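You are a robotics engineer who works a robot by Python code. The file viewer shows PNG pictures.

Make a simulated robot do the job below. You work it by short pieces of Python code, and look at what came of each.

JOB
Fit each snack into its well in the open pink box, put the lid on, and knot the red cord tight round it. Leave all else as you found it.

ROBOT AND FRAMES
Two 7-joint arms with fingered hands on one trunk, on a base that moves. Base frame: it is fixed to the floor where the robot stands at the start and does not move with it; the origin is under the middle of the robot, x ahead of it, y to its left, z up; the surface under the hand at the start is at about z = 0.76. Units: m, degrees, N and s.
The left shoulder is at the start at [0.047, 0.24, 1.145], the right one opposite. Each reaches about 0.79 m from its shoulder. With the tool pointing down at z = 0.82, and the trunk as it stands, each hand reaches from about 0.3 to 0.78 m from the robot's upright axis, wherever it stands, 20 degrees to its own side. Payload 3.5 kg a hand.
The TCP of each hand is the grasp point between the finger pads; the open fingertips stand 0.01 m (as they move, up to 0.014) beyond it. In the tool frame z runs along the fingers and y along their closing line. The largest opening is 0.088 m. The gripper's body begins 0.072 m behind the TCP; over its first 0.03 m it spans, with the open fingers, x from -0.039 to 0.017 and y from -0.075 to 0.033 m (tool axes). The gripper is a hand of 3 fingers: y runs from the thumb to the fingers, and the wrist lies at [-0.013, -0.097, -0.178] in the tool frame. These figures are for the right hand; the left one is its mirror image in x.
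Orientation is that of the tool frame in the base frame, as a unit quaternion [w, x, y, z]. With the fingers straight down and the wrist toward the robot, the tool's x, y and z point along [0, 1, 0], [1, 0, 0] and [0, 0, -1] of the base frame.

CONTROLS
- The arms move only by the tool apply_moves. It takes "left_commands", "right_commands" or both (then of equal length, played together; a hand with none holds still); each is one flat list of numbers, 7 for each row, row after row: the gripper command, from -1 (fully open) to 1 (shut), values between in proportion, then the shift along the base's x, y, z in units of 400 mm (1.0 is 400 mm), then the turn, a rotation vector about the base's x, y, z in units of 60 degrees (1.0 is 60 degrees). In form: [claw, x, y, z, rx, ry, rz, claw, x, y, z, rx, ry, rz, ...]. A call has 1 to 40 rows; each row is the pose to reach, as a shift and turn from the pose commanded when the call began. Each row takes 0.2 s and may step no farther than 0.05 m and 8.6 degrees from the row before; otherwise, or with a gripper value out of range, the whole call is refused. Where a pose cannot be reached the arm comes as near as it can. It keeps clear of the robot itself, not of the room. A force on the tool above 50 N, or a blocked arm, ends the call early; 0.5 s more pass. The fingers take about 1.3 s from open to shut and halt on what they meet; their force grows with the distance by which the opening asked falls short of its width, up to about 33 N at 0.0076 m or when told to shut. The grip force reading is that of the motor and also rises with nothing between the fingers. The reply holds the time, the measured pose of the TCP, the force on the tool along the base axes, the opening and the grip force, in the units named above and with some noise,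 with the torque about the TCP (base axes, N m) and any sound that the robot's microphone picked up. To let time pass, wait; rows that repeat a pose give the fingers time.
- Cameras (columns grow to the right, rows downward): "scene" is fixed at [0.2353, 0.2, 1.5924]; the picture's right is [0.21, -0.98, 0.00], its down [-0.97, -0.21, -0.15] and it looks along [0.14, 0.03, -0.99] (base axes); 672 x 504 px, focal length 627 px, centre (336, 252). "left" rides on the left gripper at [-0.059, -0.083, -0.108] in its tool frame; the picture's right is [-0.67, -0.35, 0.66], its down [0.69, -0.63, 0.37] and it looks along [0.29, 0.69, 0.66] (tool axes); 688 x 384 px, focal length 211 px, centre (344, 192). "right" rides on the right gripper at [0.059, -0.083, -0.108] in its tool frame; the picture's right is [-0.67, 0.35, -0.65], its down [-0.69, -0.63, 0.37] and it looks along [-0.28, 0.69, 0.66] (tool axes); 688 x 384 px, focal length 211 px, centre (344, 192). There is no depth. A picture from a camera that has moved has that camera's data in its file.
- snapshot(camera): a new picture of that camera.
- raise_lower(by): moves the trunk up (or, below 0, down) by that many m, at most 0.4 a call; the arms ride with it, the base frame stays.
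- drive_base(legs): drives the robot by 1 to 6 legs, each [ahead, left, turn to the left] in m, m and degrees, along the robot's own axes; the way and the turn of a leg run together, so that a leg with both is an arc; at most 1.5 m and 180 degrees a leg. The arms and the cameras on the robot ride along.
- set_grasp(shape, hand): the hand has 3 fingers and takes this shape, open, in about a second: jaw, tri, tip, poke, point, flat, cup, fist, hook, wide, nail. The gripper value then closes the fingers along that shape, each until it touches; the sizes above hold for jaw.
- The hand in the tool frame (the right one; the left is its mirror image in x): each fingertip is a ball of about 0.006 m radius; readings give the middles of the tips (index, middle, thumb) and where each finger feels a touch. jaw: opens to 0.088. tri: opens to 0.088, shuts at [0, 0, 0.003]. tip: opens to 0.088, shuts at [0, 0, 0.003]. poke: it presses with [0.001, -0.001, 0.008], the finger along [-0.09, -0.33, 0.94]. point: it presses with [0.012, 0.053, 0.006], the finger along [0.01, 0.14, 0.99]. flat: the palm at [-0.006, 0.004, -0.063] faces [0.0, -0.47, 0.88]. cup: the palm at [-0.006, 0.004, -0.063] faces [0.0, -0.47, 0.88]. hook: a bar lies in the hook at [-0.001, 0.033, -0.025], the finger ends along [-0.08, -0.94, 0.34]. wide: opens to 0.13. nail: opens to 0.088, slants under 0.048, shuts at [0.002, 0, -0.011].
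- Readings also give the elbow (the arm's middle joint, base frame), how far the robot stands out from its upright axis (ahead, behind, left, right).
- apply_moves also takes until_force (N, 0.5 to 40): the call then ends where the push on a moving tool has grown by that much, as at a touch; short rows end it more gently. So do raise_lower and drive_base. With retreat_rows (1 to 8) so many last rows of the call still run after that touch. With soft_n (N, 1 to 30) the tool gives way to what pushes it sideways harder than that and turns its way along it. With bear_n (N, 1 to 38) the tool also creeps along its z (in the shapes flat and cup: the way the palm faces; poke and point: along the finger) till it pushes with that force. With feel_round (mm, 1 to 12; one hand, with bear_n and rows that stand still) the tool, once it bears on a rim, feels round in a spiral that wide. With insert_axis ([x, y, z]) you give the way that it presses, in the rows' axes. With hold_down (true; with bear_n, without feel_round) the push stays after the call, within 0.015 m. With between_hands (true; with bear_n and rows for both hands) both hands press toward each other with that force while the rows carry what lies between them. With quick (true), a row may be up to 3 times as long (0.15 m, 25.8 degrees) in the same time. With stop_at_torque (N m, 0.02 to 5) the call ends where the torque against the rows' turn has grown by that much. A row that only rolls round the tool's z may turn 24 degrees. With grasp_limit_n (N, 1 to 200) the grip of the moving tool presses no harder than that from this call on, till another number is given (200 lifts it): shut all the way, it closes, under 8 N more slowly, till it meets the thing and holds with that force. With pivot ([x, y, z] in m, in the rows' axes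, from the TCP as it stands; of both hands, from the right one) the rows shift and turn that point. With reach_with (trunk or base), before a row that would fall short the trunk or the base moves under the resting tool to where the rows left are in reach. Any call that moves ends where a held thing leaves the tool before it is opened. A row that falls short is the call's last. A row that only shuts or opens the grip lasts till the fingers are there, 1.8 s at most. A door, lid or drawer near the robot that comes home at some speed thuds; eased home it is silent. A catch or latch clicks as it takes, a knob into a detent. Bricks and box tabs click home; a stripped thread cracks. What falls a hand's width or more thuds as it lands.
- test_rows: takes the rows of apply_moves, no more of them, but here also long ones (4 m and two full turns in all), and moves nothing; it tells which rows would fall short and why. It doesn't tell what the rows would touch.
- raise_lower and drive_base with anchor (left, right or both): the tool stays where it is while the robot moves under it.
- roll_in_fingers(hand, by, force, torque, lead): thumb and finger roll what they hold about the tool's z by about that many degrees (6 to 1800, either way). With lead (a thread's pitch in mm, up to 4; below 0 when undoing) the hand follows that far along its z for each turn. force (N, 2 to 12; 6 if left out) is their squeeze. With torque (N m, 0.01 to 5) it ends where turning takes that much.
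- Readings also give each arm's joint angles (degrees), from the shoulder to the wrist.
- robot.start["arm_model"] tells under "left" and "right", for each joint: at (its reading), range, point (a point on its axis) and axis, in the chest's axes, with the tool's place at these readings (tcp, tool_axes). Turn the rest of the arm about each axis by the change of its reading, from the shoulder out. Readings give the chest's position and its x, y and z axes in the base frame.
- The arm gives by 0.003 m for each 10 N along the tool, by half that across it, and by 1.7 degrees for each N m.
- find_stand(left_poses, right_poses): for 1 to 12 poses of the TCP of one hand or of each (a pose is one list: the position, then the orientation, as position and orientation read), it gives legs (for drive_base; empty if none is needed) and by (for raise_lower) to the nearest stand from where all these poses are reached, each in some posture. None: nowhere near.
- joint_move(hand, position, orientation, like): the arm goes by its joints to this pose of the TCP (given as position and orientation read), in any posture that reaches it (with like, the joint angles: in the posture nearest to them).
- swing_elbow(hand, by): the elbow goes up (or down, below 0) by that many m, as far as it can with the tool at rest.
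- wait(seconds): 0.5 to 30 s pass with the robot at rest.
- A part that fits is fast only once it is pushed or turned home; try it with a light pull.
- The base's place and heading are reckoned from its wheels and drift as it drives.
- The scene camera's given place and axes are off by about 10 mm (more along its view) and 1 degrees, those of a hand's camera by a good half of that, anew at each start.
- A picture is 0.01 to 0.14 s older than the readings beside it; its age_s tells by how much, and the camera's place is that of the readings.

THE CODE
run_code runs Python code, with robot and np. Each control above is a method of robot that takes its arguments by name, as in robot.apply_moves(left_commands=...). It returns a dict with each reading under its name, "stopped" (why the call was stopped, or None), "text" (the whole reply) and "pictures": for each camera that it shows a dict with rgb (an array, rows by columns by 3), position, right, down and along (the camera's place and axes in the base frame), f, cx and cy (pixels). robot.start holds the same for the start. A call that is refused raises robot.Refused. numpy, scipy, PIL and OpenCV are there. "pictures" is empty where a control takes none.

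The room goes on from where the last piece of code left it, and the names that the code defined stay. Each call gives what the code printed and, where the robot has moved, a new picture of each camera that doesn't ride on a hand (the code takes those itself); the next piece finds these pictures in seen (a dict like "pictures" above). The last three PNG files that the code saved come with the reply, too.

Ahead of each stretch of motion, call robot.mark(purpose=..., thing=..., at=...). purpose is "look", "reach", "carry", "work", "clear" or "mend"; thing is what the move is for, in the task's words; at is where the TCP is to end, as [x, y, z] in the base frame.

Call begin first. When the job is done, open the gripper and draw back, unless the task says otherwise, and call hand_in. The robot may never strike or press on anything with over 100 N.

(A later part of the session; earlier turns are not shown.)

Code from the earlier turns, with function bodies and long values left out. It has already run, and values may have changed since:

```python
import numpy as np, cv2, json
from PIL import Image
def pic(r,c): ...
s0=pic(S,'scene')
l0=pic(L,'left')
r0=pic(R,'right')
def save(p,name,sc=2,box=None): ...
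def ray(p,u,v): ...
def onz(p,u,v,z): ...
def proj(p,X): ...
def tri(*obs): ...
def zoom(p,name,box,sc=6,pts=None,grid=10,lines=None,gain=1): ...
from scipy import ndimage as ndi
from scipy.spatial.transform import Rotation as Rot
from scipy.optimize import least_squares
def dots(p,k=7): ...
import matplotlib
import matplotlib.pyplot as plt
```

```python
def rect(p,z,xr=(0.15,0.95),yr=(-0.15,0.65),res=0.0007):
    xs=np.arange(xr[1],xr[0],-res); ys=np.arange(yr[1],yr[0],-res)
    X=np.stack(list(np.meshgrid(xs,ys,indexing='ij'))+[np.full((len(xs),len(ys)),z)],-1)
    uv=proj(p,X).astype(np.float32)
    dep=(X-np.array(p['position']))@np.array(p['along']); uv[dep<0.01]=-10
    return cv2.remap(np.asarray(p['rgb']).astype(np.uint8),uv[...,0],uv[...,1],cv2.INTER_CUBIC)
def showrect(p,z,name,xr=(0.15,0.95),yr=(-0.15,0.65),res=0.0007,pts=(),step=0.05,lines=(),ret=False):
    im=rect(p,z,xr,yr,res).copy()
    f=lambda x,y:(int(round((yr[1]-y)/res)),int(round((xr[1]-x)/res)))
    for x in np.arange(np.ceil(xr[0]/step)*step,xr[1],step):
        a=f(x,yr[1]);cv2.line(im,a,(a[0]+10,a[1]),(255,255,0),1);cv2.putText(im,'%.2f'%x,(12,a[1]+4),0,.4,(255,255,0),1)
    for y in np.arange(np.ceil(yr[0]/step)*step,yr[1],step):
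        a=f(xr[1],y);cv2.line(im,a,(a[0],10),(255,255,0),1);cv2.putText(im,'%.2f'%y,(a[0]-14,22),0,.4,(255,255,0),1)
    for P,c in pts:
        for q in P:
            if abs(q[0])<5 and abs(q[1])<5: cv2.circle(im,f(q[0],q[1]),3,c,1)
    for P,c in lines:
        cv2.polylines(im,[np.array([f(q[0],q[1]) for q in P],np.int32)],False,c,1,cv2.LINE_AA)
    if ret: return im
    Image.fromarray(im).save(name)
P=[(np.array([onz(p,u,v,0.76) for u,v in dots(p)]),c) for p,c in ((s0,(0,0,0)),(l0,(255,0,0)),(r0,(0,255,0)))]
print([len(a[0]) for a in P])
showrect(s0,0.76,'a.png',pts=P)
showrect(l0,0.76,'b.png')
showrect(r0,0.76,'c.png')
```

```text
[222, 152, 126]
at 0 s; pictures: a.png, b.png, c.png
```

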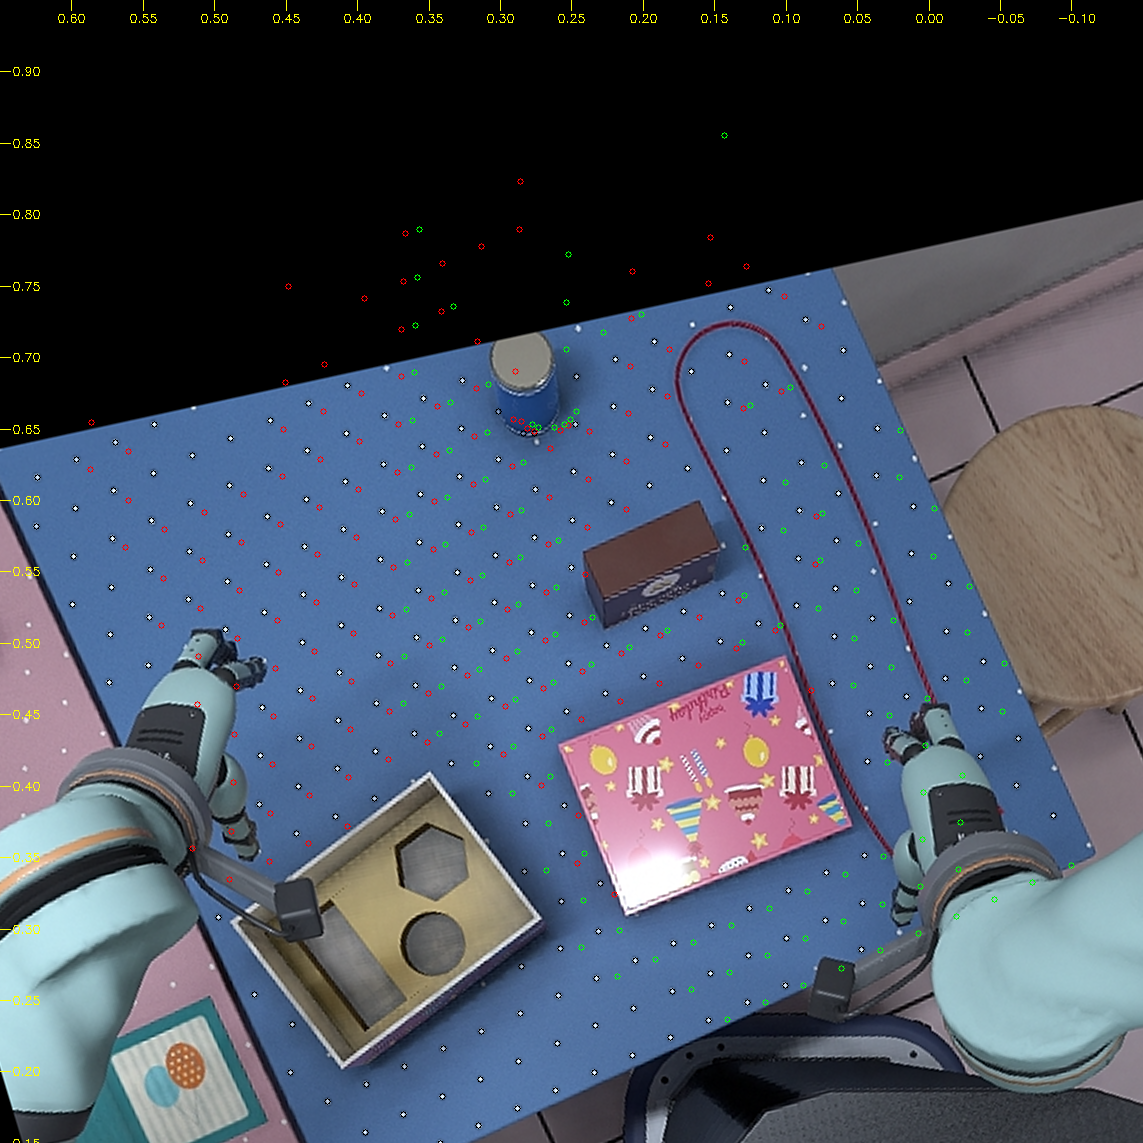

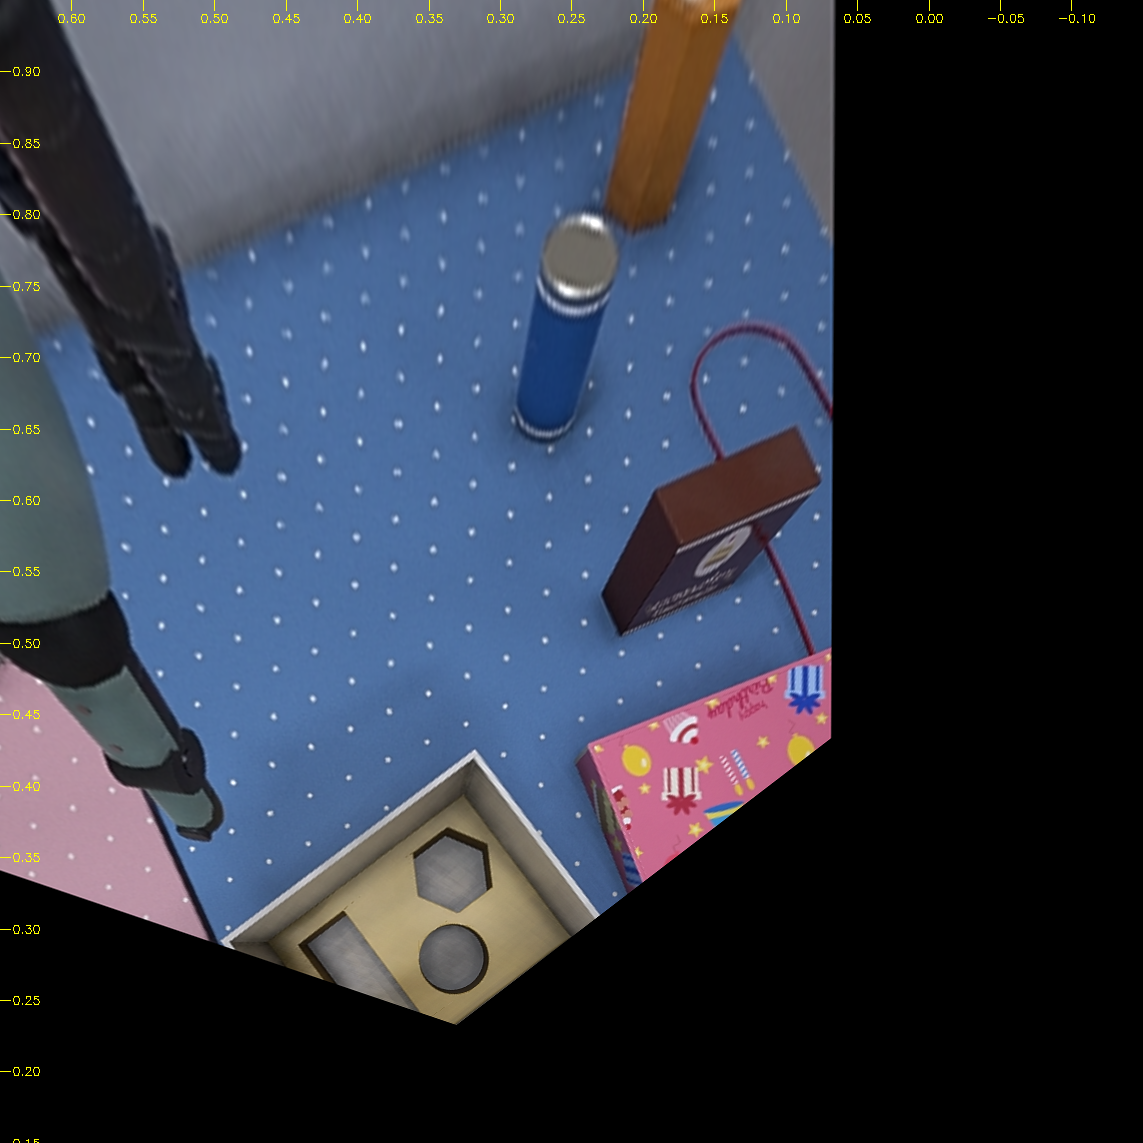

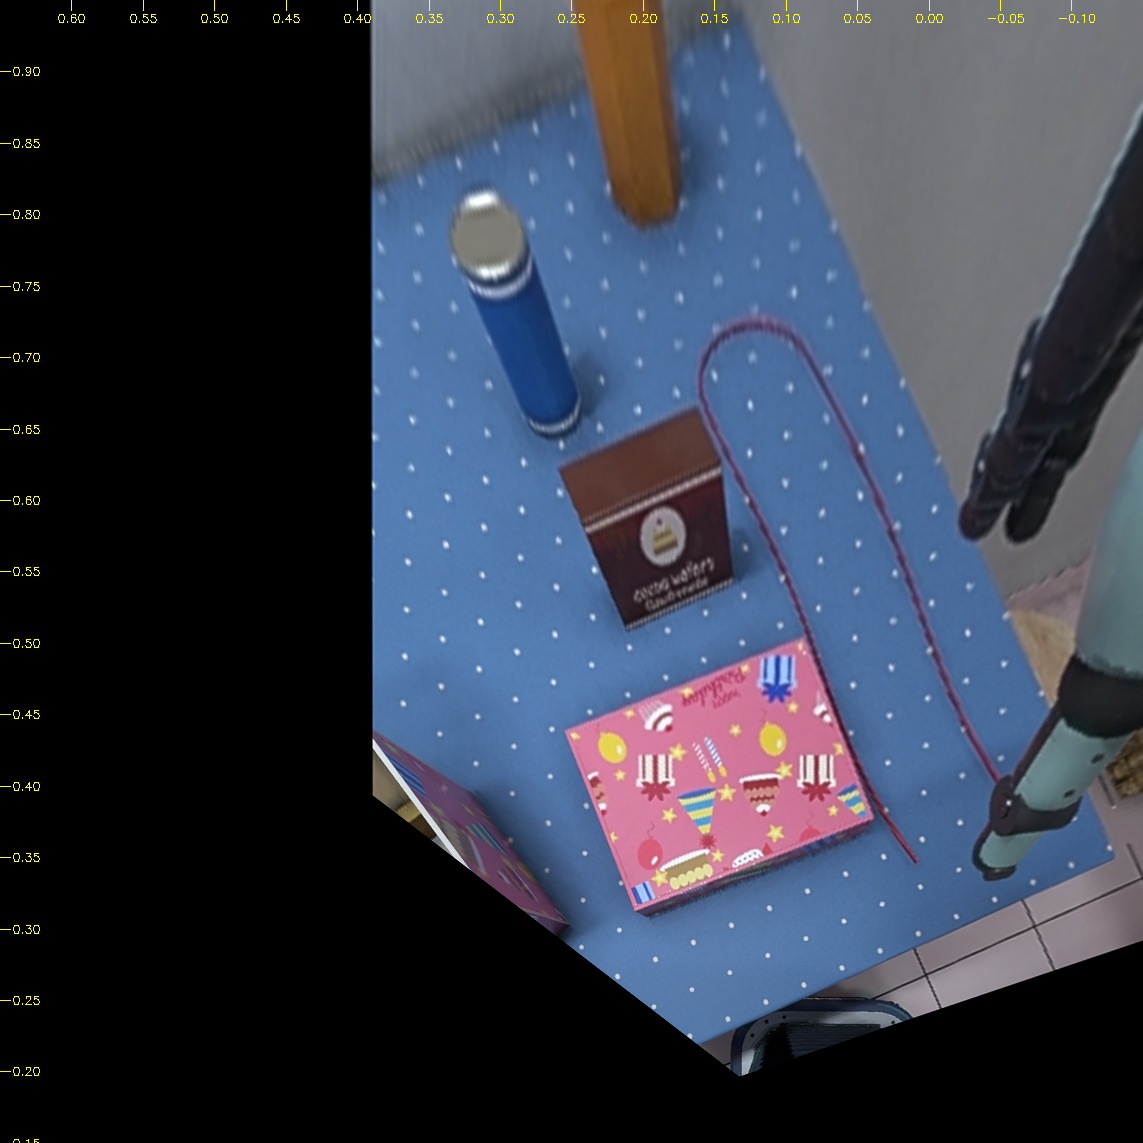

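```python
X=P[0][0][:,:2]
from scipy.spatial import cKDTree
d=(X[:,None]-X[None]).reshape(-1,2); n=np.linalg.norm(d,axis=1); d=d[(n>0.01)&(n<0.05)&(d[:,0]>-0.003)]
cl=[]
for q in d:
    for c in cl:
        if np.linalg.norm(np.mean(c,0)-q)<0.005: c.append(q);break
    else: cl.append([q])
for c in cl:
    if len(c)>20: m=np.mean(c,0);print(len(c),m,np.linalg.norm(m),np.degrees(np.arctan2(m[1],m[0])))
```

```text
172 [ 0.0123 -0.027 ] 0.02963979719346332 -65.53075014301542
163 [0.0211 0.026 ] 0.033502703072258666 50.914789200117355
162 [ 0.0334 -0.001 ] 0.03341098826306983 -1.6503060784410082
at 0 s; pictures: none, as the robot has not moved
```

```python
def corr(p,c):
    Rm=np.stack([p['right'],p['down'],p['along']],1); U,_,Vt=np.linalg.svd(Rm); Rm=U@Vt
    R2=Rm@Rot.from_rotvec(c[3:6]).as_matrix()
    q=dict(p); q['position']=np.array(p['position'])+Rm@c[:3]; q['right'],q['down'],q['along']=R2.T
    if len(c)>6: q['f']=p['f']*(1+c[6]); q['cx']=p['cx']+c[7]; q['cy']=p['cy']+c[8]
    return q
def lat(Lp,ij):
    ox,oy,th,sx,sy,z=Lp
    e1=np.array([np.cos(th),np.sin(th)]);e2=np.array([-np.sin(th),np.cos(th)])
    a=ij[:,0]*sx; b=(ij[:,1]+0.5*ij[:,0])*sy
    return np.c_[np.array([ox,oy])+a[:,None]*e1+b[:,None]*e2,np.full(len(ij),z)]
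def latidx(Lp,X):
    ox,oy,th,sx,sy,z=Lp
    e1=np.array([np.cos(th),np.sin(th)]);e2=np.array([-np.sin(th),np.cos(th)])
    d=X[:,:2]-[ox,oy]; i=np.round(d@e1/sx); j=np.round(d@e2/sy-0.5*i)
    ij=np.c_[i,j]; return ij,np.linalg.norm(lat(Lp,ij)[:,:2]-X[:,:2],axis=1)
X=P[0][0]; o=X[np.argmin(np.linalg.norm(X[:,:2]-[0.48,0.3],axis=1))]
Lp=np.array([o[0],o[1],np.radians(24.5),0.0299,0.0297,0.76])
CAL={'scene':np.zeros(9),'left':np.zeros(9),'right':np.zeros(9)}
for k in CAL: CAL[k][7:]=-0.5
CAL['left'][:3]=np.stack([l0['right'],l0['down'],l0['along']])@[0.004,0.008,0]
CAL['right'][:3]=np.stack([r0['right'],r0['down'],r0['along']])@[-0.003,0.014,0]
VIEWS=[dict(cam='scene',p=s0,D=dots(s0),e=np.zeros(6)),dict(cam='left',p=l0,D=dots(l0),e=np.zeros(6)),dict(cam='right',p=r0,D=dots(r0),e=np.zeros(6))]
EXTRA=[]   # extra residual functions f(Lp,CAL)
def vcam(v,CALs=None,e=None):
    return corr(corr(v['p'],(CALs or CAL)[v['cam']]),v['e'] if e is None else e)
def assign(v,thr):
    q=vcam(v); X=np.array([onz(q,u,w,Lp[5]) for u,w in v['D']]); ij,er=latidx(Lp,X)
    ok=(er<thr)&(np.linalg.norm(X-q['position'],axis=1)<(1.2 if v['cam']=='scene' else 0.6))
    v['ij']=ij[ok];v['uv']=v['D'][ok]
def BA(thrs=(0.006,0.004,0.003),verbose=True):
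    global Lp
    for thr in thrs:
        for v in VIEWS: assign(v,thr)
        x0=np.concatenate([Lp]+[CAL[k] for k in CAL]+[v['e'] for v in VIEWS])
        def un(x): return x[:6],{k:x[6+9*i:15+9*i] for i,k in enumerate(CAL)},x[33:].reshape(-1,6)
        def res(x):
            L_,C_,E_=un(x); r=[]
            for v,e in zip(VIEWS,E_):
                d=(proj(vcam(v,C_,e),lat(L_,v['ij']))-v['uv']).ravel()/0.3
                r.append(d/np.sqrt(1+np.abs(d)/2))
                s=1e-3 if v['cam']=='scene' else 1
                r.append(e/(s*np.array([4e-4]*3+[1.5e-3]*3)))
            for k in C_:
                s=1 if k=='scene' else 0.55
                r.append(C_[k][:6]/(s*np.array([0.007,0.007,0.012,0.012,0.012,0.012])))
                r.append((C_[k][6:]-[0,-.5,-.5])/[0.004,0.3,0.3])
            r.append([(L_[5]-0.76)/0.005])
            for f in EXTRA: r.append(f(L_,C_))
            return np.concatenate(r)
        sc=np.concatenate([[1e-3]*6]+[[1e-3]*7+[1,1]]*3+[[1e-3]*6]*len(VIEWS))
        sol=least_squares(res,x0,x_scale=sc)
        Lp,C_,E_=un(sol.x); CAL.update(C_)
        for v,e in zip(VIEWS,E_): v['e']=e
    if verbose:
        print('lattice',Lp,np.degrees(Lp[2]))
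        for k in CAL: print(k,CAL[k][:3]*1000,np.degrees(CAL[k][3:6]),CAL[k][6:])
        for v in VIEWS:
            d=proj(vcam(v),lat(Lp,v['ij']))-v['uv']; print(v['cam'],len(d),len(v['D']),'rms %.2f'%np.sqrt((d**2).mean()),'med %.2f'%np.median(np.abs(d)),np.round(v['e']*1000,1))
BA((0.007,0.006,0.004,0.003))
```

```text
lattice [0.4901 0.294  0.4263 0.0299 0.0297 0.76  ] 24.426450915567735
scene [-5.0924 -5.4661 -4.8811] [-0.8048  0.9473  0.1188] [-0.0001 -0.501  -0.4866]
left [ 2.9957 -0.7328  3.1721] [ 0.3953 -0.1809 -0.0403] [-0.0007 -0.462  -0.502 ]
right [ 0.3939 -0.0666 -6.3501] [ 0.0323 -0.4364 -0.1661] [-0.0007 -0.4031 -0.4392]
scene 220 222 rms 0.12 med 0.08 [-0. -0. -0. -0.  0.  0.]
left 145 152 rms 0.09 med 0.06 [ 0.  -0.   0.   0.4 -0.2 -0. ]
right 114 126 rms 0.10 med 0.06 [ 0.  -0.  -0.   0.  -0.4 -0.1]
at 0 s; pictures: none, as the robot has not moved
```

```python
s,l,r=[vcam(v) for v in VIEWS]
T={}
for n,o in dict(boxFR=[(s,256,194.3),(l,473,187)],boxFL=[(s,136.5,247.3),(l,429.5,379)],
   hexA=[(s,248.3,219.3),(l,496,228.5)],hexB=[(s,265,230.7),(l,529.5,220)],hexC=[(s,263.2,251),(l,564,241)],hexD=[(s,243.8,259.7),(l,560.5,273)],hexE=[(s,227,247.8),(l,519.5,279)],hexF=[(s,229,227.5),(l,491,256)],
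   rect=[(s,190.7,246.7),(l,482,317.5)],
   lidFL=[(s,323.7,194.5),(l,528,137.5),(r,174,101.5)],lidFR=[(s,447,175),(r,298,167)],lidNR=[(s,464.5,267),(r,277,245)],lidNL=[(s,338.7,287.5),(r,98,190)],
   cartonFL=[(s,356.7,104.7),(l,453.3,68.7),(r,262,66)],cartonNL=[(s,361.5,129),(l,480.5,66),(r,254,80.5)],cartonNR=[(s,424,117),(l,511.5,4.5),(r,306.5,114.5)],cartonFR=[(s,419,92.5),(l,481,14),(r,310,100.5)],
   cartonNLb=[(s,359,143.5),(l,491,100.5),(r,240,108)],cantop=[(s,347,10.5),(l,384.7,72.5),(r,286.8,32.8)],hexlabel=[(l,371.5,32.3),(r,341,49)]).items():
    T[n],e=tri(*o); print(n,T[n],*e)
```

```text
boxFR [0.3904 0.3266 0.8353] [0. 0.] [-0. -0.]
boxFL [0.2954 0.456  0.8297] [-0. -0.] [0. 0.]
hexA [0.3656 0.3369 0.7859] [-0.1 -0.2] [0.3 0.1]
hexB [0.3553 0.312  0.7853] [0. 0.] [-0. -0.]
hexC [0.3288 0.3086 0.7828] [-0.   0.1] [-0.1 -0.1]
hexD [0.3121 0.3302 0.7868] [ 0. -0.] [0.1 0. ]
hexE [0.323  0.3556 0.7841] [ 0. -0.] [0. 0.]
hexF [0.3494 0.359  0.7852] [0.  0.1] [-0.2 -0.1]
rect [0.3148 0.4039 0.7773] [-0.1  0.2] [-0.1 -0.4]
lidFL [0.4195 0.247  0.782 ] [0.1 0.2] [-0.4  0.1] [ 0.1 -0.1]
lidFR [0.4799 0.0917 0.7855] [0.2 0. ] [-0.2 -0.1]
lidNR [0.3638 0.0455 0.7823] [0.4 0.2] [-0.3 -0.3]
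lidNL [0.3032 0.2019 0.7797] [ 0.1 -0.1] [-0.2  0.1]
cartonFL [0.5342 0.228  0.825 ] [0.3 0.3] [-0.6 -0.2] [-0.3  0.2]
cartonNL [0.5044 0.2155 0.8223] [0.2 0.5] [-0.4  0.6] [ 0.4 -0.2]
cartonNR [0.5376 0.1399 0.8239] [ 0.5 -0.1] [0.3 0.3] [-0.2 -0.5]
cartonFR [0.5683 0.1531 0.8246] [ 0.1 -0.3] [ 0.2 -0.3] [-0.3 -0. ]
cartonNLb [0.5043 0.2156 0.7614] [0.1 0.4] [-0.6  0. ] [0.  0.1]
cantop [0.6575 0.2673 0.8241] [-0.2  0.5] [-0.2  0.3] [0.5 0.1]
hexlabel [0.8062 0.2058 0.8254] [0. 0.] [ 0. -0.]
at 0 s; pictures: none, as the robot has not moved
```

```python
def avgpic(cam,n=4):
    ps=[pic(robot.snapshot(camera=cam),cam) for i in range(n)]
    q=dict(ps[0]); q['rgb']=np.mean([np.asarray(p['rgb'],np.float32) for p in ps],0).round().astype(np.uint8)
    for k in ('position','right','down','along'): q[k]=np.mean([p[k] for p in ps],0)
    return q
def samp(im,uv):
    return np.stack([ndi.map_coordinates(im[...,c],[uv[...,1],uv[...,0]],order=1,mode='nearest') for c in range(3)],-1)
def edgefit(model,x0,rng=(2.5,1.5,1.0),prior=None,minG=12,verbose=True):
    # model(x)-> list of (cam, pts(N,3)) polylines
    x=np.array(x0,float)
    for R_ in rng:
        obs=[]
        for cam,Pts in model(x):
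            uv=proj(cam,Pts); t=np.gradient(uv,axis=0); t/=np.linalg.norm(t,axis=1,keepdims=True)+1e-9; n=np.c_[-t[:,1],t[:,0]]
            ss=np.arange(-R_-0.5,R_+0.51,0.1); im=np.asarray(cam['rgb'],np.float32)
            pr=sum(samp(im,uv[:,None]+n[:,None]*ss[None,:,None]+t[:,None]*k) for k in (-1,0,1))/3
            g=np.linalg.norm(pr[:,10:]-pr[:,:-10],axis=-1); g=ndi.gaussian_filter1d(g,3,axis=1,mode='nearest'); s2=ss[5:-5]
            k=g.argmax(1); G=g.max(1); H,W=im.shape[:2]
            ok=(G>minG)&(k>0)&(k<len(s2)-1)&(uv[:,0]>2)&(uv[:,0]<W-3)&(uv[:,1]>2)&(uv[:,1]<H-3)
            obs.append((uv+n*s2[k][:,None],n,ok))
        def res(x):
            r=[(((proj(cam,Pts)-o)*n).sum(1))[ok] for (cam,Pts),(o,n,ok) in zip(model(x),obs)]
            if prior is not None: r.append(np.atleast_1d(prior(x)))
            return np.concatenate(r)
        sol=least_squares(res,x,loss='soft_l1',f_scale=0.3,x_scale=1e-3); x=sol.x
    if verbose: print('n',len(sol.fun),'med',np.median(np.abs(sol.fun)).round(2),'rms',np.sqrt(np.mean(sol.fun**2)).round(2))
    return x
def seg(a,b,n=14,lo=0.1,hi=0.9): return np.array(a)+np.linspace(lo,hi,n)[:,None]*(np.array(b)-np.array(a))
def rectc(cx,cy,th,lq,lp,z):
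    # th = heading of q axis; corners FL,FR,NR,NL
    q=np.array([np.cos(th),np.sin(th),0]);p=np.array([np.sin(th),-np.cos(th),0]);c=np.array([cx,cy,z])
    return [c+q*lq/2-p*lp/2,c+q*lq/2+p*lp/2,c-q*lq/2+p*lp/2,c-q*lq/2-p*lp/2]
def hexc(cx,cy,th,af,z):
    return [np.array([cx+af/np.sqrt(3)*np.cos(th+np.radians(30+60*k)),cy+af/np.sqrt(3)*np.sin(th+np.radians(30+60*k)),z]) for k in range(6)]
def circ(cx,cy,d,z,a0=0,a1=360,n=48):
    a=np.radians(np.linspace(a0,a1,n)); return np.c_[cx+d/2*np.cos(a),cy+d/2*np.sin(a),np.full(n,z)]
def edges(C,idx=None,**k): return [seg(C[i],C[(i+1)%len(C)],**k) for i in (range(len(C)) if idx is None else idx)]
sA=avgpic('scene');lA=avgpic('left');rA=avgpic('right')
s['rgb']=sA['rgb'];l['rgb']=lA['rgb'];r['rgb']=rA['rgb']
print(lA['position']-l0['position'],rA['position']-r0['position'])
print([onz(s,*u,0.833) for u in ((256,194.3),(136.5,247.3),(174,335.5),(295.5,280))])
def mbox(x):
    C=rectc(*x[:6]); Ci=rectc(x[0],x[1],x[2],x[3]-2*x[6],x[4]-2*x[6],x[5])
    return [(s,e) for e in edges(C,[1,2,3])+edges(Ci,[1,2,3])+edges(C,[0],lo=0.35)+edges(Ci,[0],lo=0.35)]+[(l,e) for e in edges(C,[0,1])+edges(Ci,[0,1])]+[(r,e) for e in edges(C,[1])+edges(Ci,[1])]
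BOX=edgefit(mbox,[0.2965,0.357,np.radians(36.3),0.1165,0.160,0.833,0.003],rng=(1.2,1.0,1.0,0.8));print(BOX,np.degrees(BOX[2]))
def mw(x):
    z=x[0]; o=[]
    for cam in (s,l):
        o+=[(cam,e) for e in edges(hexc(*x[1:5],z))]+[(cam,circ(*x[5:8],z))]
    C=rectc(*x[8:13],z)
    o+=[(s,e) for e in edges(C,[1,2])+edges(C,[3],hi=0.7)+edges(C,[0],lo=0.7)]+[(l,e) for e in edges(C,[0,1,3])]
    return o
print(onz(s,236.7,281,0.785),[onz(s,*u,0.785) for u in ((190.7,246.7),(216.6,306.5),(190.8,318.5))])
c=onz(s,236.7,281,0.785); C=[onz(s,*u,0.785) for u in ((190.7,246.7),(216.6,306.5),(190.8,318.5))]; m=(C[0]+C[2])/2
W=edgefit(mw,[0.785,0.339,0.3337,np.radians(37),0.0465,c[0],c[1],0.044,m[0],m[1],np.radians(36.3),0.085,0.0365],rng=(1.5,1,1));print(W,np.degrees(W[[3,10]]))
for cam,n,b,sc in ((s,'a.png',(125,180,315,345),6),(l,'b.png',(420,170,688,384),4)):
    zoom(cam,n,b,sc,lines=[proj(cam,e) for c_,e in mbox(BOX)+mw(W) if c_ is cam])
```

```text
[0. 0. 0.] [0. 0. 0.]
[array([0.3909, 0.327 , 0.833 ]), array([0.2952, 0.4549, 0.833 ]), array([0.2007, 0.3842, 0.833 ]), array([0.2968, 0.2558, 0.833 ])]
n 174 med 0.09 rms 0.1
[0.297  0.3558 0.6424 0.1148 0.1596 0.8357 0.0031] 36.8053868594443
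[0.2832 0.3331 0.785 ] [array([0.3143, 0.402 , 0.785 ]), array([0.2457, 0.3509, 0.785 ]), array([0.2238, 0.3796, 0.785 ])]
n 352 med 0.1 rms 0.12
[0.7844 0.3392 0.3337 0.643  0.0475 0.2835 0.3332 0.044  0.269  0.391  0.6403 0.0861 0.0364] [36.8422 36.6885]
at 0 s; pictures: a.png, b.png
```

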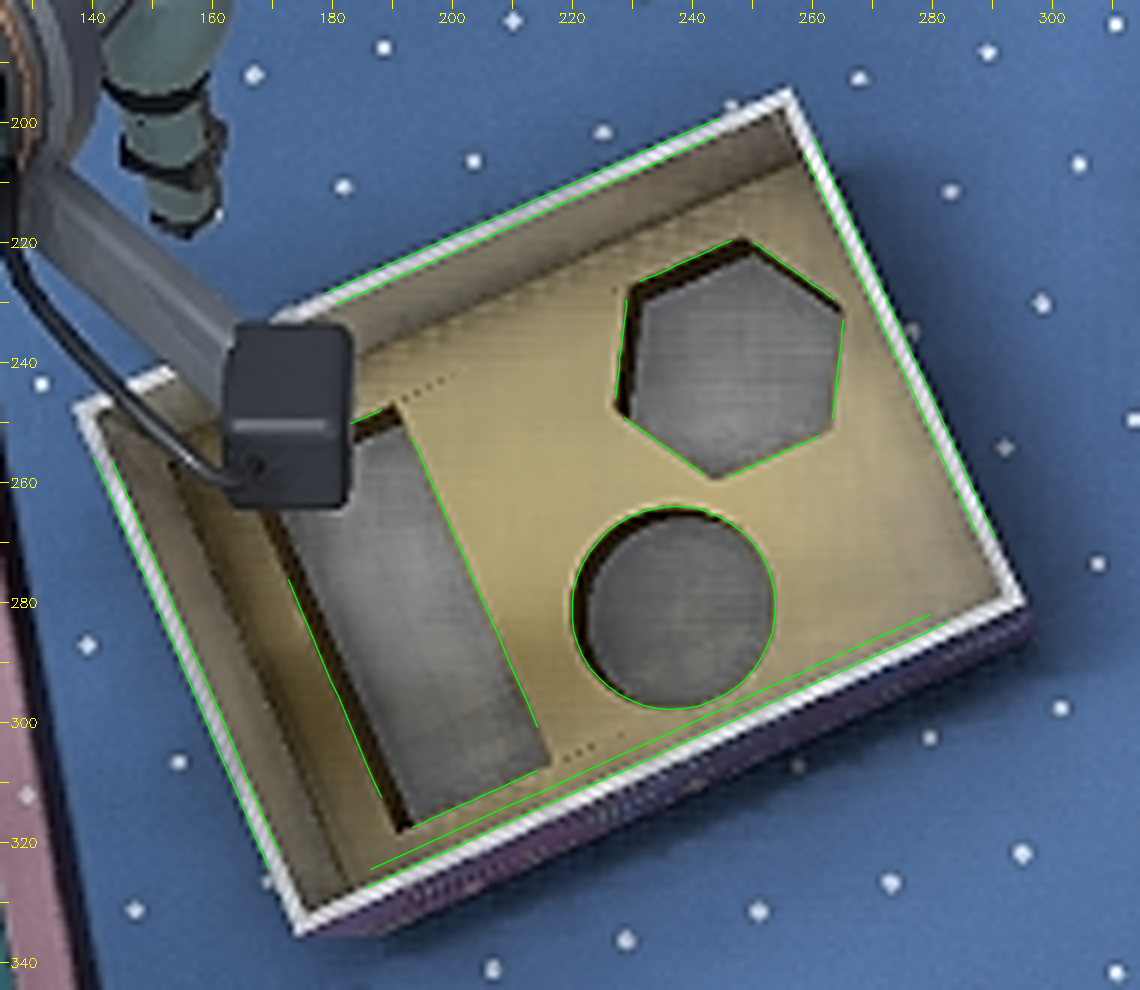

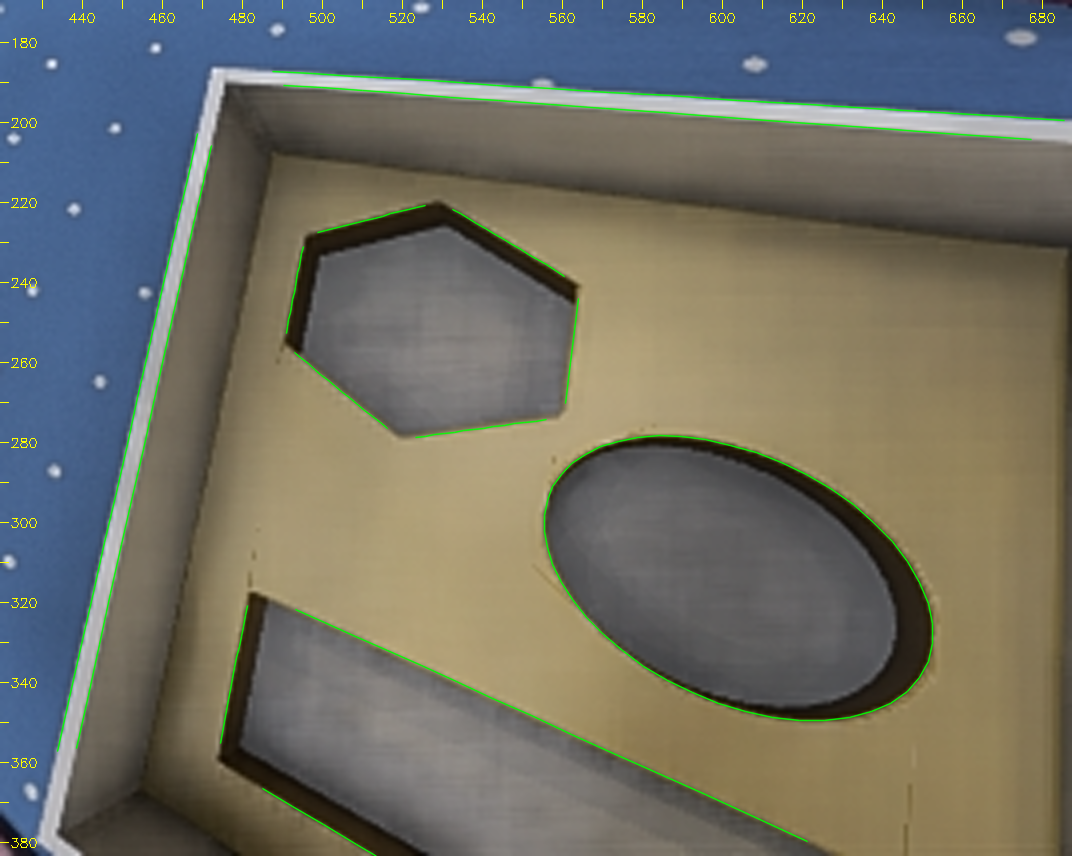

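```python
q=np.array([np.cos(BOX[2]),np.sin(BOX[2])])
BOX=edgefit(mbox,[*(BOX[:2]-q*0.0015),BOX[2],0.1178,0.1596,0.8357,0.003],rng=(1.2,1.0,1.0,0.8));print('box',BOX,np.degrees(BOX[2]))
def mlid(x):
    C=rectc(*x[:6]); return [(s,e) for e in edges(C,[0,1,2,3])]+[(l,e) for e in edges(C,[0,3])]+[(r,e) for e in edges(C,[0,2,3])]
LID=edgefit(mlid,[0.3915,0.1465,np.radians(21.3),0.1247,0.167,0.782],rng=(1.5,1,1));print('lid',LID,np.degrees(LID[2]))
def mcart(x):
    C=rectc(*x[:6]); B=rectc(*x[:5],0.76)
    return [(s,e) for e in edges(C,[0,1])]+[(l,e) for e in edges(C,[0,1,3])]+[(r,e) for e in edges(C,[0,3,1])]+[(l,seg(C[0],B[0])),(l,seg(B[0],B[3])),(l,seg(C[2],B[2])),(r,seg(C[3],B[3])),(r,seg(C[2],B[2])),(s,seg(C[0],B[0])),(s,seg(C[2],B[2]))]
CART=edgefit(mcart,[0.536,0.184,np.radians(24),0.033,0.0825,0.824],rng=(1.5,1,1));print('carton',CART,np.degrees(CART[2]))
def silh(cam,cx,cy,d,z0,z1):
    v=np.array([cx,cy])-cam['position'][:2]; a=np.arctan2(v[1],v[0]); b=np.arccos(-d/2/np.linalg.norm(v))
    return [seg([cx+d/2*np.cos(a+k*b),cy+d/2*np.sin(a+k*b),z0],[cx+d/2*np.cos(a+k*b),cy+d/2*np.sin(a+k*b),z1]) for k in (-1,1)],np.degrees(a)
def mcan(x):
    o=[]
    for cam in (s,l,r):
        e,a=silh(cam,*x[:3],0.765,0.815); o+=[(cam,k) for k in e]+[(cam,circ(*x[:4],a-90,a+90,20))]
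    return o
CAN=edgefit(mcan,[0.6575,0.2673,0.0405,0.824],rng=(1.5,1,1));print('can',CAN)
def hexsil(cam,x,z0=0.76):
    pts=np.array(hexc(*x[:4],x[4])+hexc(*x[:4],z0)); return pts
def hull_edges(cam,pts,ref):
    from scipy.spatial import ConvexHull
    h=ConvexHull(proj(cam,ref)).vertices
    return [(cam,seg(pts[h[i]],pts[h[(i+1)%len(h)]],n=8,lo=.2,hi=.8)) for i in range(len(h))]
for th0 in range(0,60,10):
    x0=np.array([0.809,0.203,np.radians(th0),0.0445,0.824])
    for it in range(3):
        ref=hexsil(None,x0); mh=lambda x:hull_edges(l,hexsil(l,x),ref)+hull_edges(r,hexsil(r,x),ref)
        x0=edgefit(mh,x0,rng=(2,) if it==0 else (1.2,),prior=lambda x:(x[4]-0.824)*1000,verbose=it==2)
    print(th0,x0,np.degrees(x0[2]))
    if th0==30: HEX=x0
def wire(cam,x):
    C=hexc(*x[:4],x[4]);B=hexc(*x[:4],0.76); return [proj(cam,np.array(C+C[:1]))]+[proj(cam,np.array([a,b])) for a,b in zip(C,B)]
zoom(l,'a.png',(350,0,540,115),7,lines=[proj(l,e) for c_,e in mcart(CART)+mcan(CAN) if c_ is l]+wire(l,HEX))
zoom(r,'b.png',(220,10,370,150),7,lines=[proj(r,e) for c_,e in mcart(CART)+mcan(CAN) if c_ is r]+wire(r,HEX))
```

```text
n 187 med 0.09 rms 0.1
box [0.2958 0.3549 0.6425 0.1179 0.1596 0.8357 0.0031] 36.80976312281406
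n 122 med 0.1 rms 0.13
lid [0.3915 0.1467 0.374  0.1258 0.1676 0.7828] 21.42974460484551
n 206 med 0.2 rms 0.24
carton [0.5361 0.1844 0.4219 0.0326 0.083  0.825 ] 24.170433687310545
n 100 med 0.18 rms 0.32
can [0.6596 0.2676 0.0407 0.8243]
n 119 med 0.27 rms 0.43
0 [0.8099 0.2008 0.1688 0.044  0.8263] 9.669414361577239
n 126 med 0.15 rms 0.32
10 [0.8105 0.201  0.3163 0.0439 0.8259] 18.123459856314618
n 127 med 0.11 rms 0.31
20 [0.8105 0.201  0.3217 0.0438 0.8259] 18.43450084853869
n 127 med 0.13 rms 0.31
30 [0.8106 0.201  0.3202 0.0438 0.8259] 18.344464758054684
n 103 med 0.2 rms 0.36
40 [0.8129 0.2017 0.6912 0.0488 0.8242] 39.60037711050151
n 107 med 0.17 rms 0.34
50 [0.8108 0.2017 1.0379 0.0441 0.8262] 59.469267649871355
at 0 s; pictures: a.png, b.png
```

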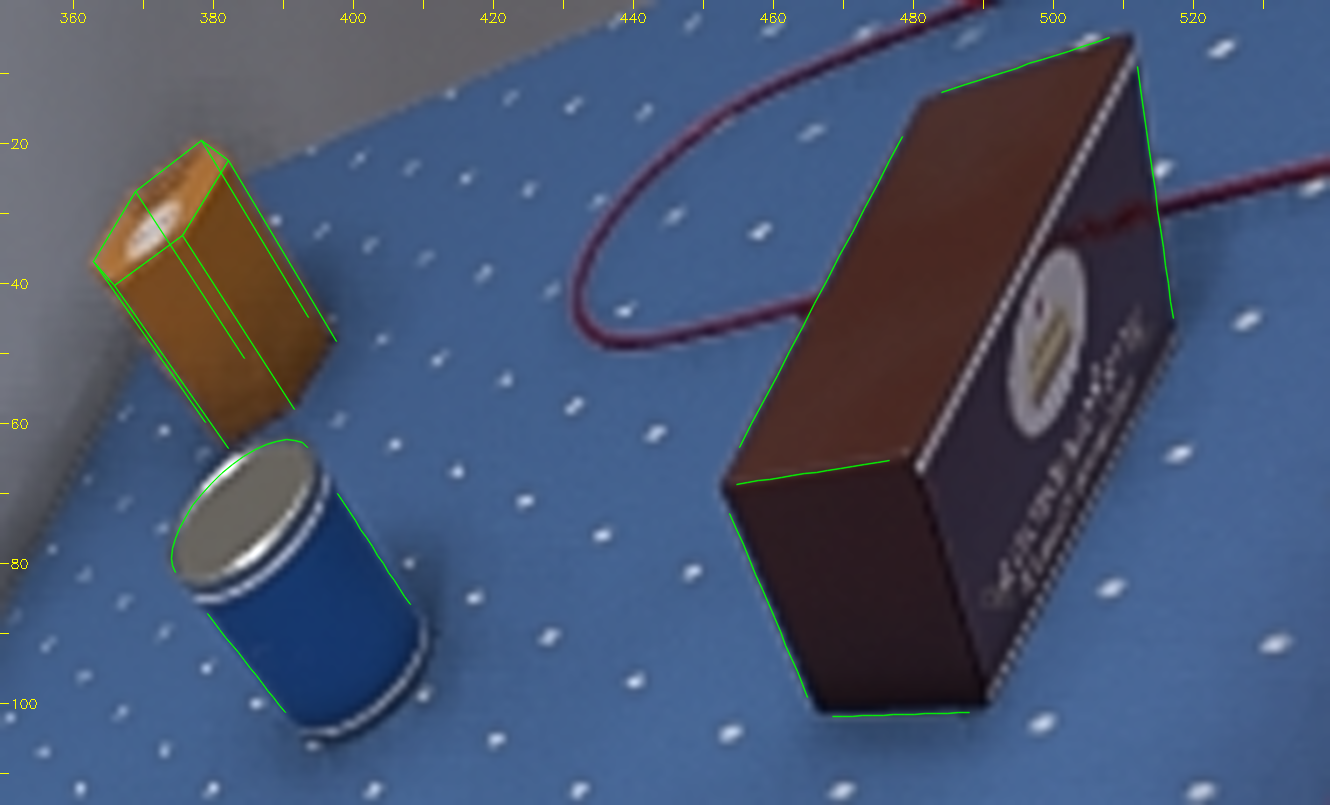

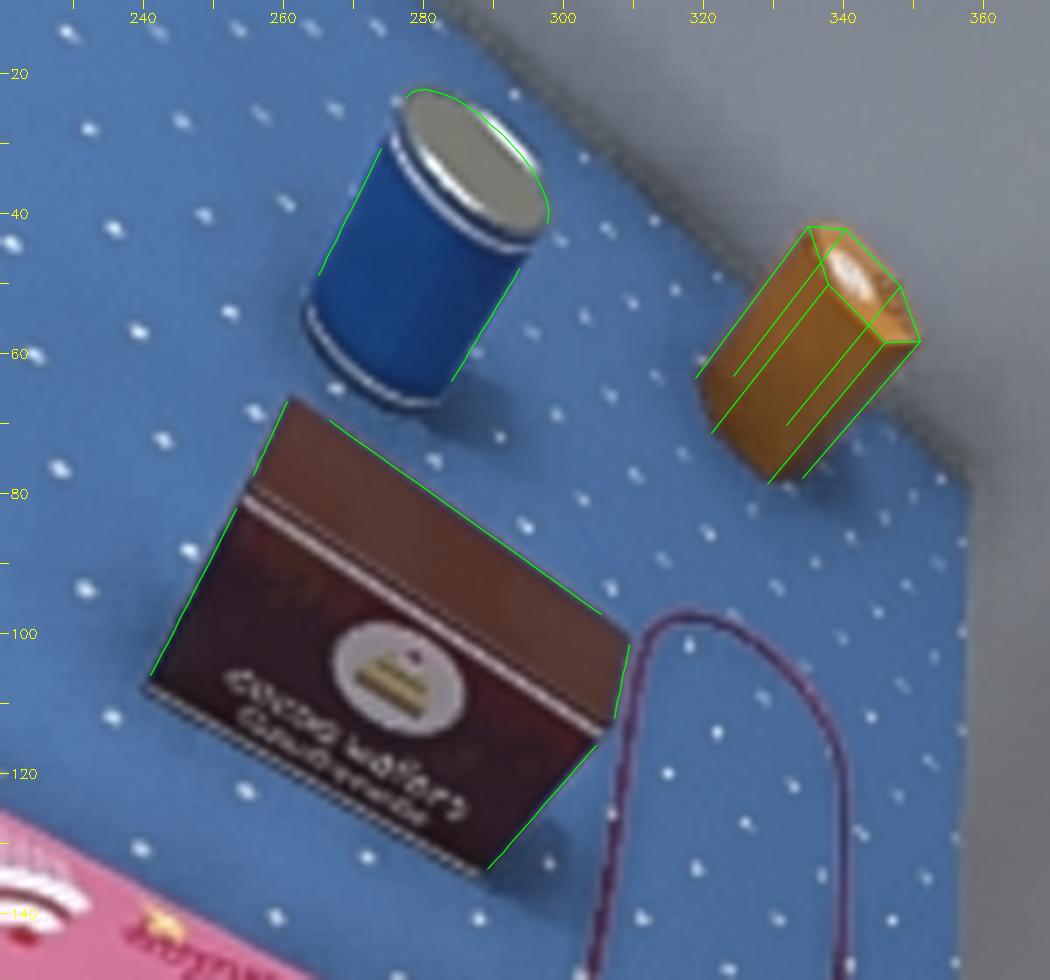

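```python
from scipy.spatial.transform import Slerp
from scipy.interpolate import PchipInterpolator
def Rdown(psi,pitch=0,roll=0):
    # heading psi of tool y; pitch>0 tips the fingers toward +y (forward); roll>0 tips them toward tool +x (left)
    a=np.radians(psi); M=np.array([[-np.sin(a),np.cos(a),0],[np.cos(a),np.sin(a),0],[0,0,-1.]]).T
    return Rot.from_matrix(M)*Rot.from_rotvec([-np.radians(pitch),0,0])*Rot.from_rotvec([0,np.radians(roll),0])
def q2R(q): return Rot.from_quat([q[1],q[2],q[3],q[0]])
def R2q(R): q=R.as_quat(); return [q[3],q[0],q[1],q[2]]
def pose7(p,R): return [float(v) for v in list(p)+R2q(R)]
ST=robot.start
CMD={h:[np.array(ST[h+'_position']),q2R(ST[h+'_orientation']),-1.0] for h in ('left','right')}
def gw(w,mx=0.088): return float(np.clip(1-2*w/mx,-1,1))
def meas(h): return np.array(ST[h+'_position']),q2R(ST[h+'_orientation'])
def rowsof(h,traj):
    p0,R0,_=CMD[h]; out=[]
    for p,R,g in traj: out+=[float(g)]+list((np.array(p)-p0)/0.4)+list((R*R0.inv()).as_rotvec()/np.radians(60))
    return [float(v) for v in out]
def test(h,*poses):
    r=robot.test_rows(**{h+'_commands':rowsof(h,[(p,R,CMD[h][2]) for p,R in poses])}); print(h,r['text'])
bq=np.degrees(BOX[2])
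test('left',([0.536,0.184,0.87],Rdown(24.2)),([0.536,0.184,0.812],Rdown(24.2)),([0.45,0.28,0.92],Rdown(-15)),([0.269,0.391,0.92],Rdown(bq-90)),([0.269,0.391,0.82],Rdown(bq-90)))
test('left',([0.66,0.268,0.87],Rdown(0)),([0.66,0.268,0.812],Rdown(0)),([0.2835,0.333,0.92],Rdown(bq-90)),([0.2835,0.333,0.82],Rdown(bq-90)))
test('left',([0.81,0.201,0.87],Rdown(18.4)),([0.81,0.201,0.812],Rdown(18.4)),([0.339,0.334,0.92],Rdown(bq-60)),([0.339,0.334,0.82],Rdown(bq-60)))
test('left',([0.3915,0.1467,0.85],Rdown(21.4)),([0.3915,0.1467,0.765],Rdown(21.4)),([0.296,0.355,0.87],Rdown(bq)),([0.296,0.355,0.81],Rdown(bq)))
print(robot.find_stand(left_poses=[pose7([0.81,0.201,0.815],Rdown(18.4)),pose7([0.81,0.201,0.88],Rdown(18.4))])['text'])
print(robot.find_stand(left_poses=[pose7([0.81,0.201,0.815],Rdown(18.4)),pose7([0.81,0.201,0.88],Rdown(18.4)),pose7([0.339,0.334,0.92],Rdown(bq-60)),pose7([0.339,0.334,0.82],Rdown(bq-60))])['text'])
```

```text
left every row is in reach
left fingertips at the last pose, as now bent (base frame): [[0.292, 0.347, 0.819], [0.304, 0.355, 0.818], [0.237, 0.429, 0.82]]
left every row is in reach
left fingertips at the last pose, as now bent (base frame): [[0.307, 0.289, 0.819], [0.319, 0.297, 0.818], [0.251, 0.371, 0.82]]
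left left hand would fall short: row 1, 2, 3 (row 1: the arm is stretched; short by 0.062 m and 2.0 degrees; another posture of the arm reaches the last pose; with reach_with the robot looks for a place from which the rows are in reach)
left fingertips at the last pose, as now bent (base frame): [[0.38, 0.309, 0.819], [0.386, 0.321, 0.818], [0.291, 0.352, 0.82]]
left left hand would fall short: row 3, 4 (row 3: joint 4 at its end (1 is at the shoulder); short by 0.102 m and 6.0 degrees; the last pose is in reach with the trunk moved by 0.05 m; with reach_with the robot looks for a place from which the rows are in reach)
left fingertips at the last pose, as now bent (base frame): [[0.336, 0.379, 0.809], [0.328, 0.391, 0.808], [0.254, 0.323, 0.81]]
legs: [[0.075, -0.075, 0.0], [0.0, 0.0, -60.0]]
by: 0.0
legs: [[0.075, -0.075, 0.0], [0.0, 0.0, -15.0]]
by: -0.1
at 0 s; pictures: scene
```

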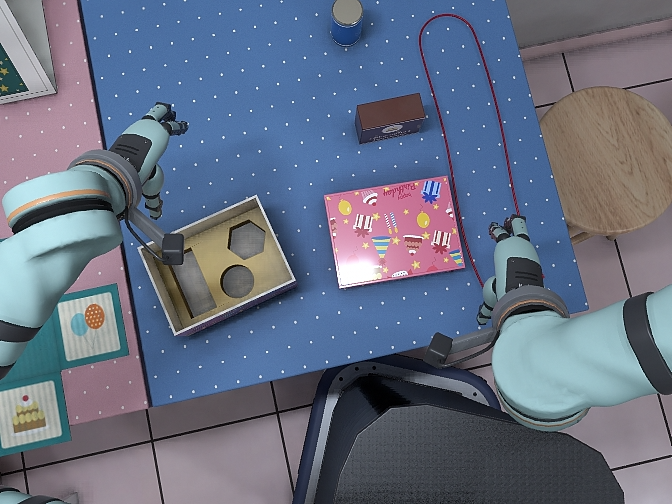

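```python
zoom(s,'a.png',(280,320,672,504),3,gain=1.8)
zoom(r,'b.png',(0,290,260,384),5,gain=2.0)
zoom(r,'c.png',(300,180,688,384),3,gain=1.6)
```

```text
at 0 s; pictures: a.png, b.png, c.png
```

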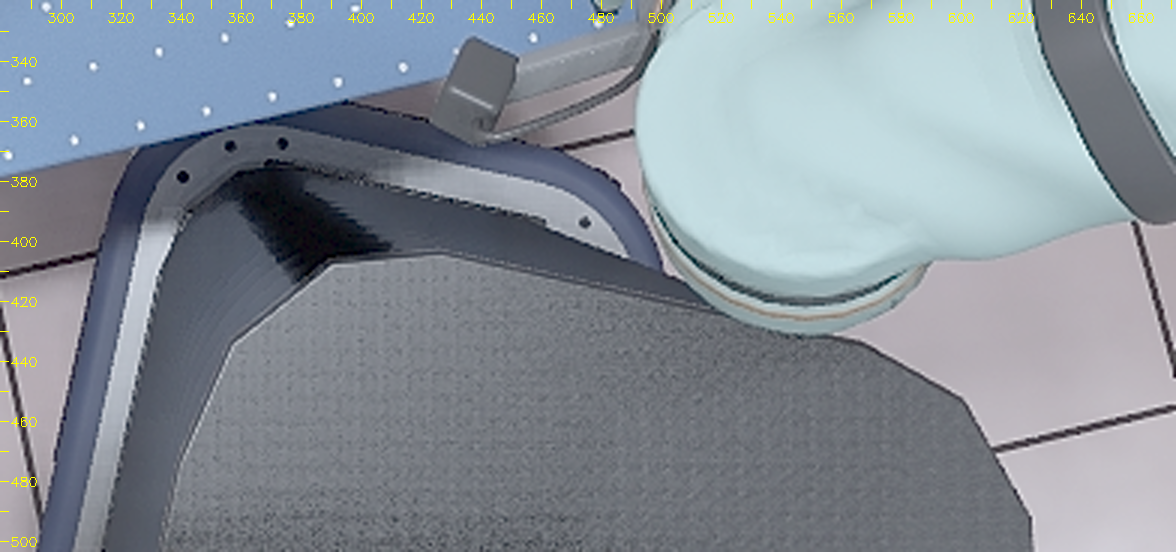

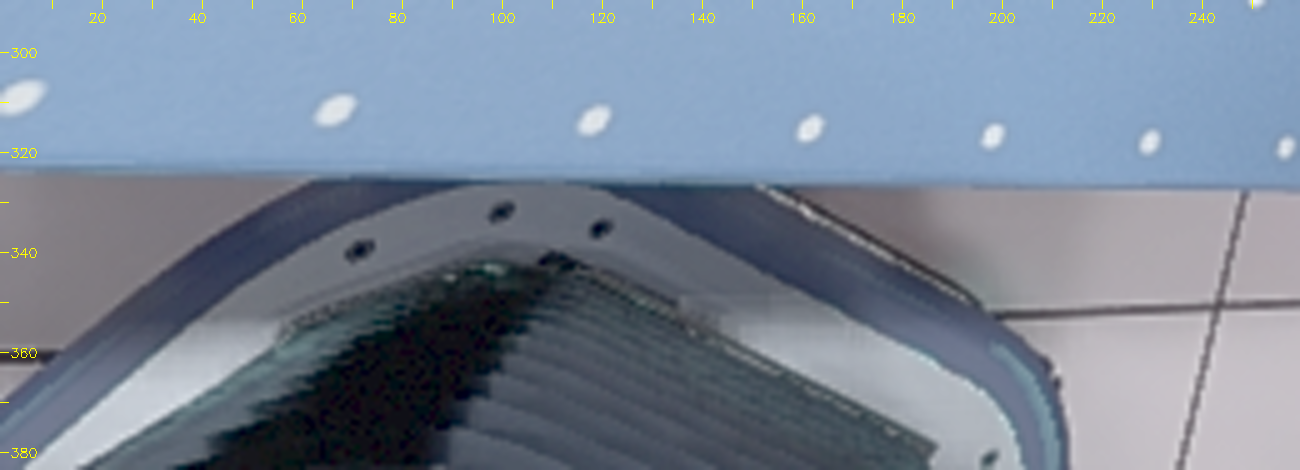

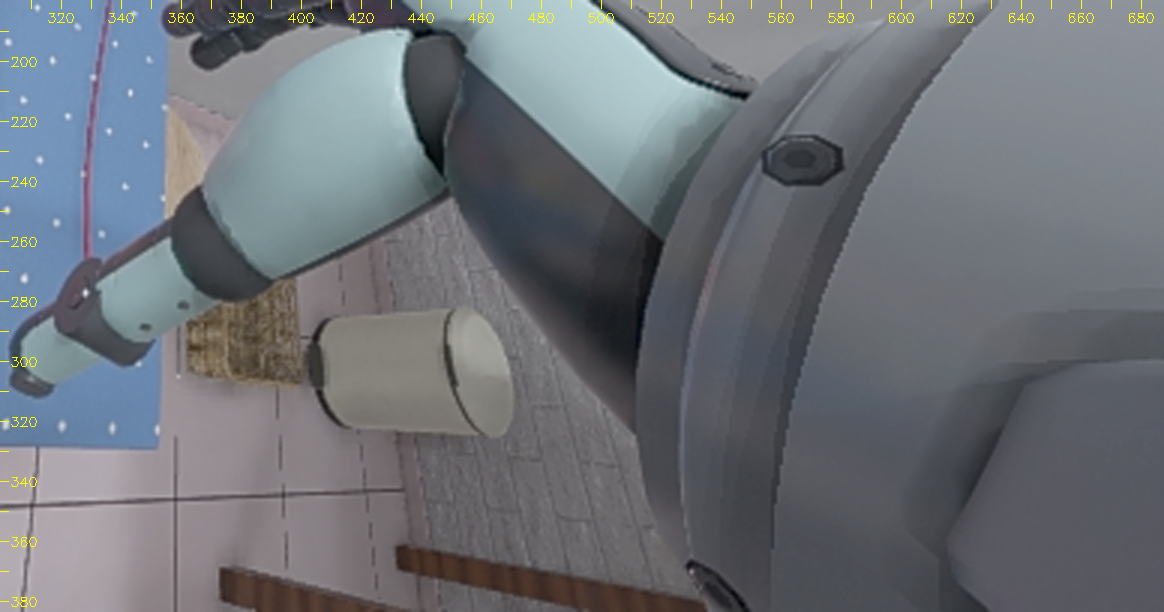

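```python
TH=Lp[2]
def ab(X): X=np.asarray(X); return np.stack([X[...,0]*np.cos(TH)+X[...,1]*np.sin(TH),-X[...,0]*np.sin(TH)+X[...,1]*np.cos(TH)],-1)
for a,b in zip([(340.5,378.5),(356.3,368.3),(373.7,367.5),(474.5,393.7)],[(71.5,339.5),(100,332),(119.7,335.3),(197.5,381.3)]):
    print(*tri((s,*a),(r,*b)))
for z in (0.1,0.2,0.3): print(z,[onz(s,*u,z)[:2] for u in ((397,354),(465,368),(495,395),(325,370),(295,495))])
for z in (0.6,0.7,0.8,0.9,1.0,1.1): print(z,[onz(s,*u,z)[:2] for u in ((335,490),(357,434),(390,407),(428,404),(565,433),(600,452),(623,492))])
print('edge',ab(onz(s,150,405,.76)),ab(onz(s,430,347,.76)),ab(onz(s,588,309,.76)),'card',ab(onz(s,56,93,.76)),ab(onz(s,42,0,.76)))
print('far edge',ab(onz(r,358,79,.76)),ab(onz(r,290,15,.76)))
```

```text
[0.1573 0.1557 0.2502] [array([-0., -0.]), array([-0.,  0.])]
[0.1848 0.1271 0.247 ] [array([0., 0.]), array([ 0., -0.])]
[0.1942 0.0915 0.2498] [array([-0., -0.]), array([-0.,  0.])]
[ 0.1849 -0.1277  0.2505] [array([-0.1,  0.1]), array([ 0.1, -0.1])]
0.1 [array([0.2315, 0.0312]), array([ 0.2329, -0.1325]), array([ 0.1862, -0.213 ]), array([0.1598, 0.1898]), array([-0.1298,  0.1976])]
0.2 [array([0.232 , 0.0429]), array([ 0.2333, -0.1099]), array([ 0.1897, -0.185 ]), array([0.1651, 0.1908]), array([-0.1052,  0.1982])]
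0.3 [array([0.2325, 0.0545]), array([ 0.2337, -0.0873]), array([ 0.1932, -0.157 ]), array([0.1703, 0.1919]), array([-0.0806,  0.1987])]
0.6 [array([0.0129, 0.1422]), array([0.1012, 0.1262]), array([0.1518, 0.0843]), array([0.1685, 0.0271]), array([ 0.1694, -0.1902]), array([ 0.1524, -0.2483]), array([ 0.1008, -0.2923])]
0.7 [array([0.0355, 0.1486]), array([0.115 , 0.1342]), array([0.1605, 0.0964]), array([0.1756, 0.045 ]), array([ 0.1764, -0.1505]), array([ 0.1611, -0.2027]), array([ 0.1146, -0.2423])]
0.8 [array([0.0582, 0.155 ]), array([0.1288, 0.1422]), array([0.1692, 0.1086]), array([0.1826, 0.0629]), array([ 0.1833, -0.1108]), array([ 0.1697, -0.1572]), array([ 0.1285, -0.1924])]
0.9 [array([0.0808, 0.1614]), array([0.1426, 0.1502]), array([0.1779, 0.1208]), array([0.1896, 0.0809]), array([ 0.1903, -0.0711]), array([ 0.1784, -0.1117]), array([ 0.1423, -0.1425])]
1.0 [array([0.1034, 0.1678]), array([0.1564, 0.1582]), array([0.1866, 0.133 ]), array([0.1967, 0.0988]), array([ 0.1972, -0.0314]), array([ 0.187 , -0.0662]), array([ 0.1561, -0.0926])]
1.1 [array([0.1261, 0.1741]), array([0.1701, 0.1662]), array([0.1954, 0.1452]), array([0.2037, 0.1167]), array([0.2042, 0.0083]), array([ 0.1957, -0.0207]), array([ 0.1699, -0.0427])]
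edge [0.2639 0.3304] [ 0.2579 -0.0434] [ 0.2613 -0.2627] card [0.708  0.3825] [0.8479 0.3802]
far edge [ 0.9097 -0.2633] [ 0.9192 -0.0265]
at 0 s; pictures: none, as the robot has not moved
```

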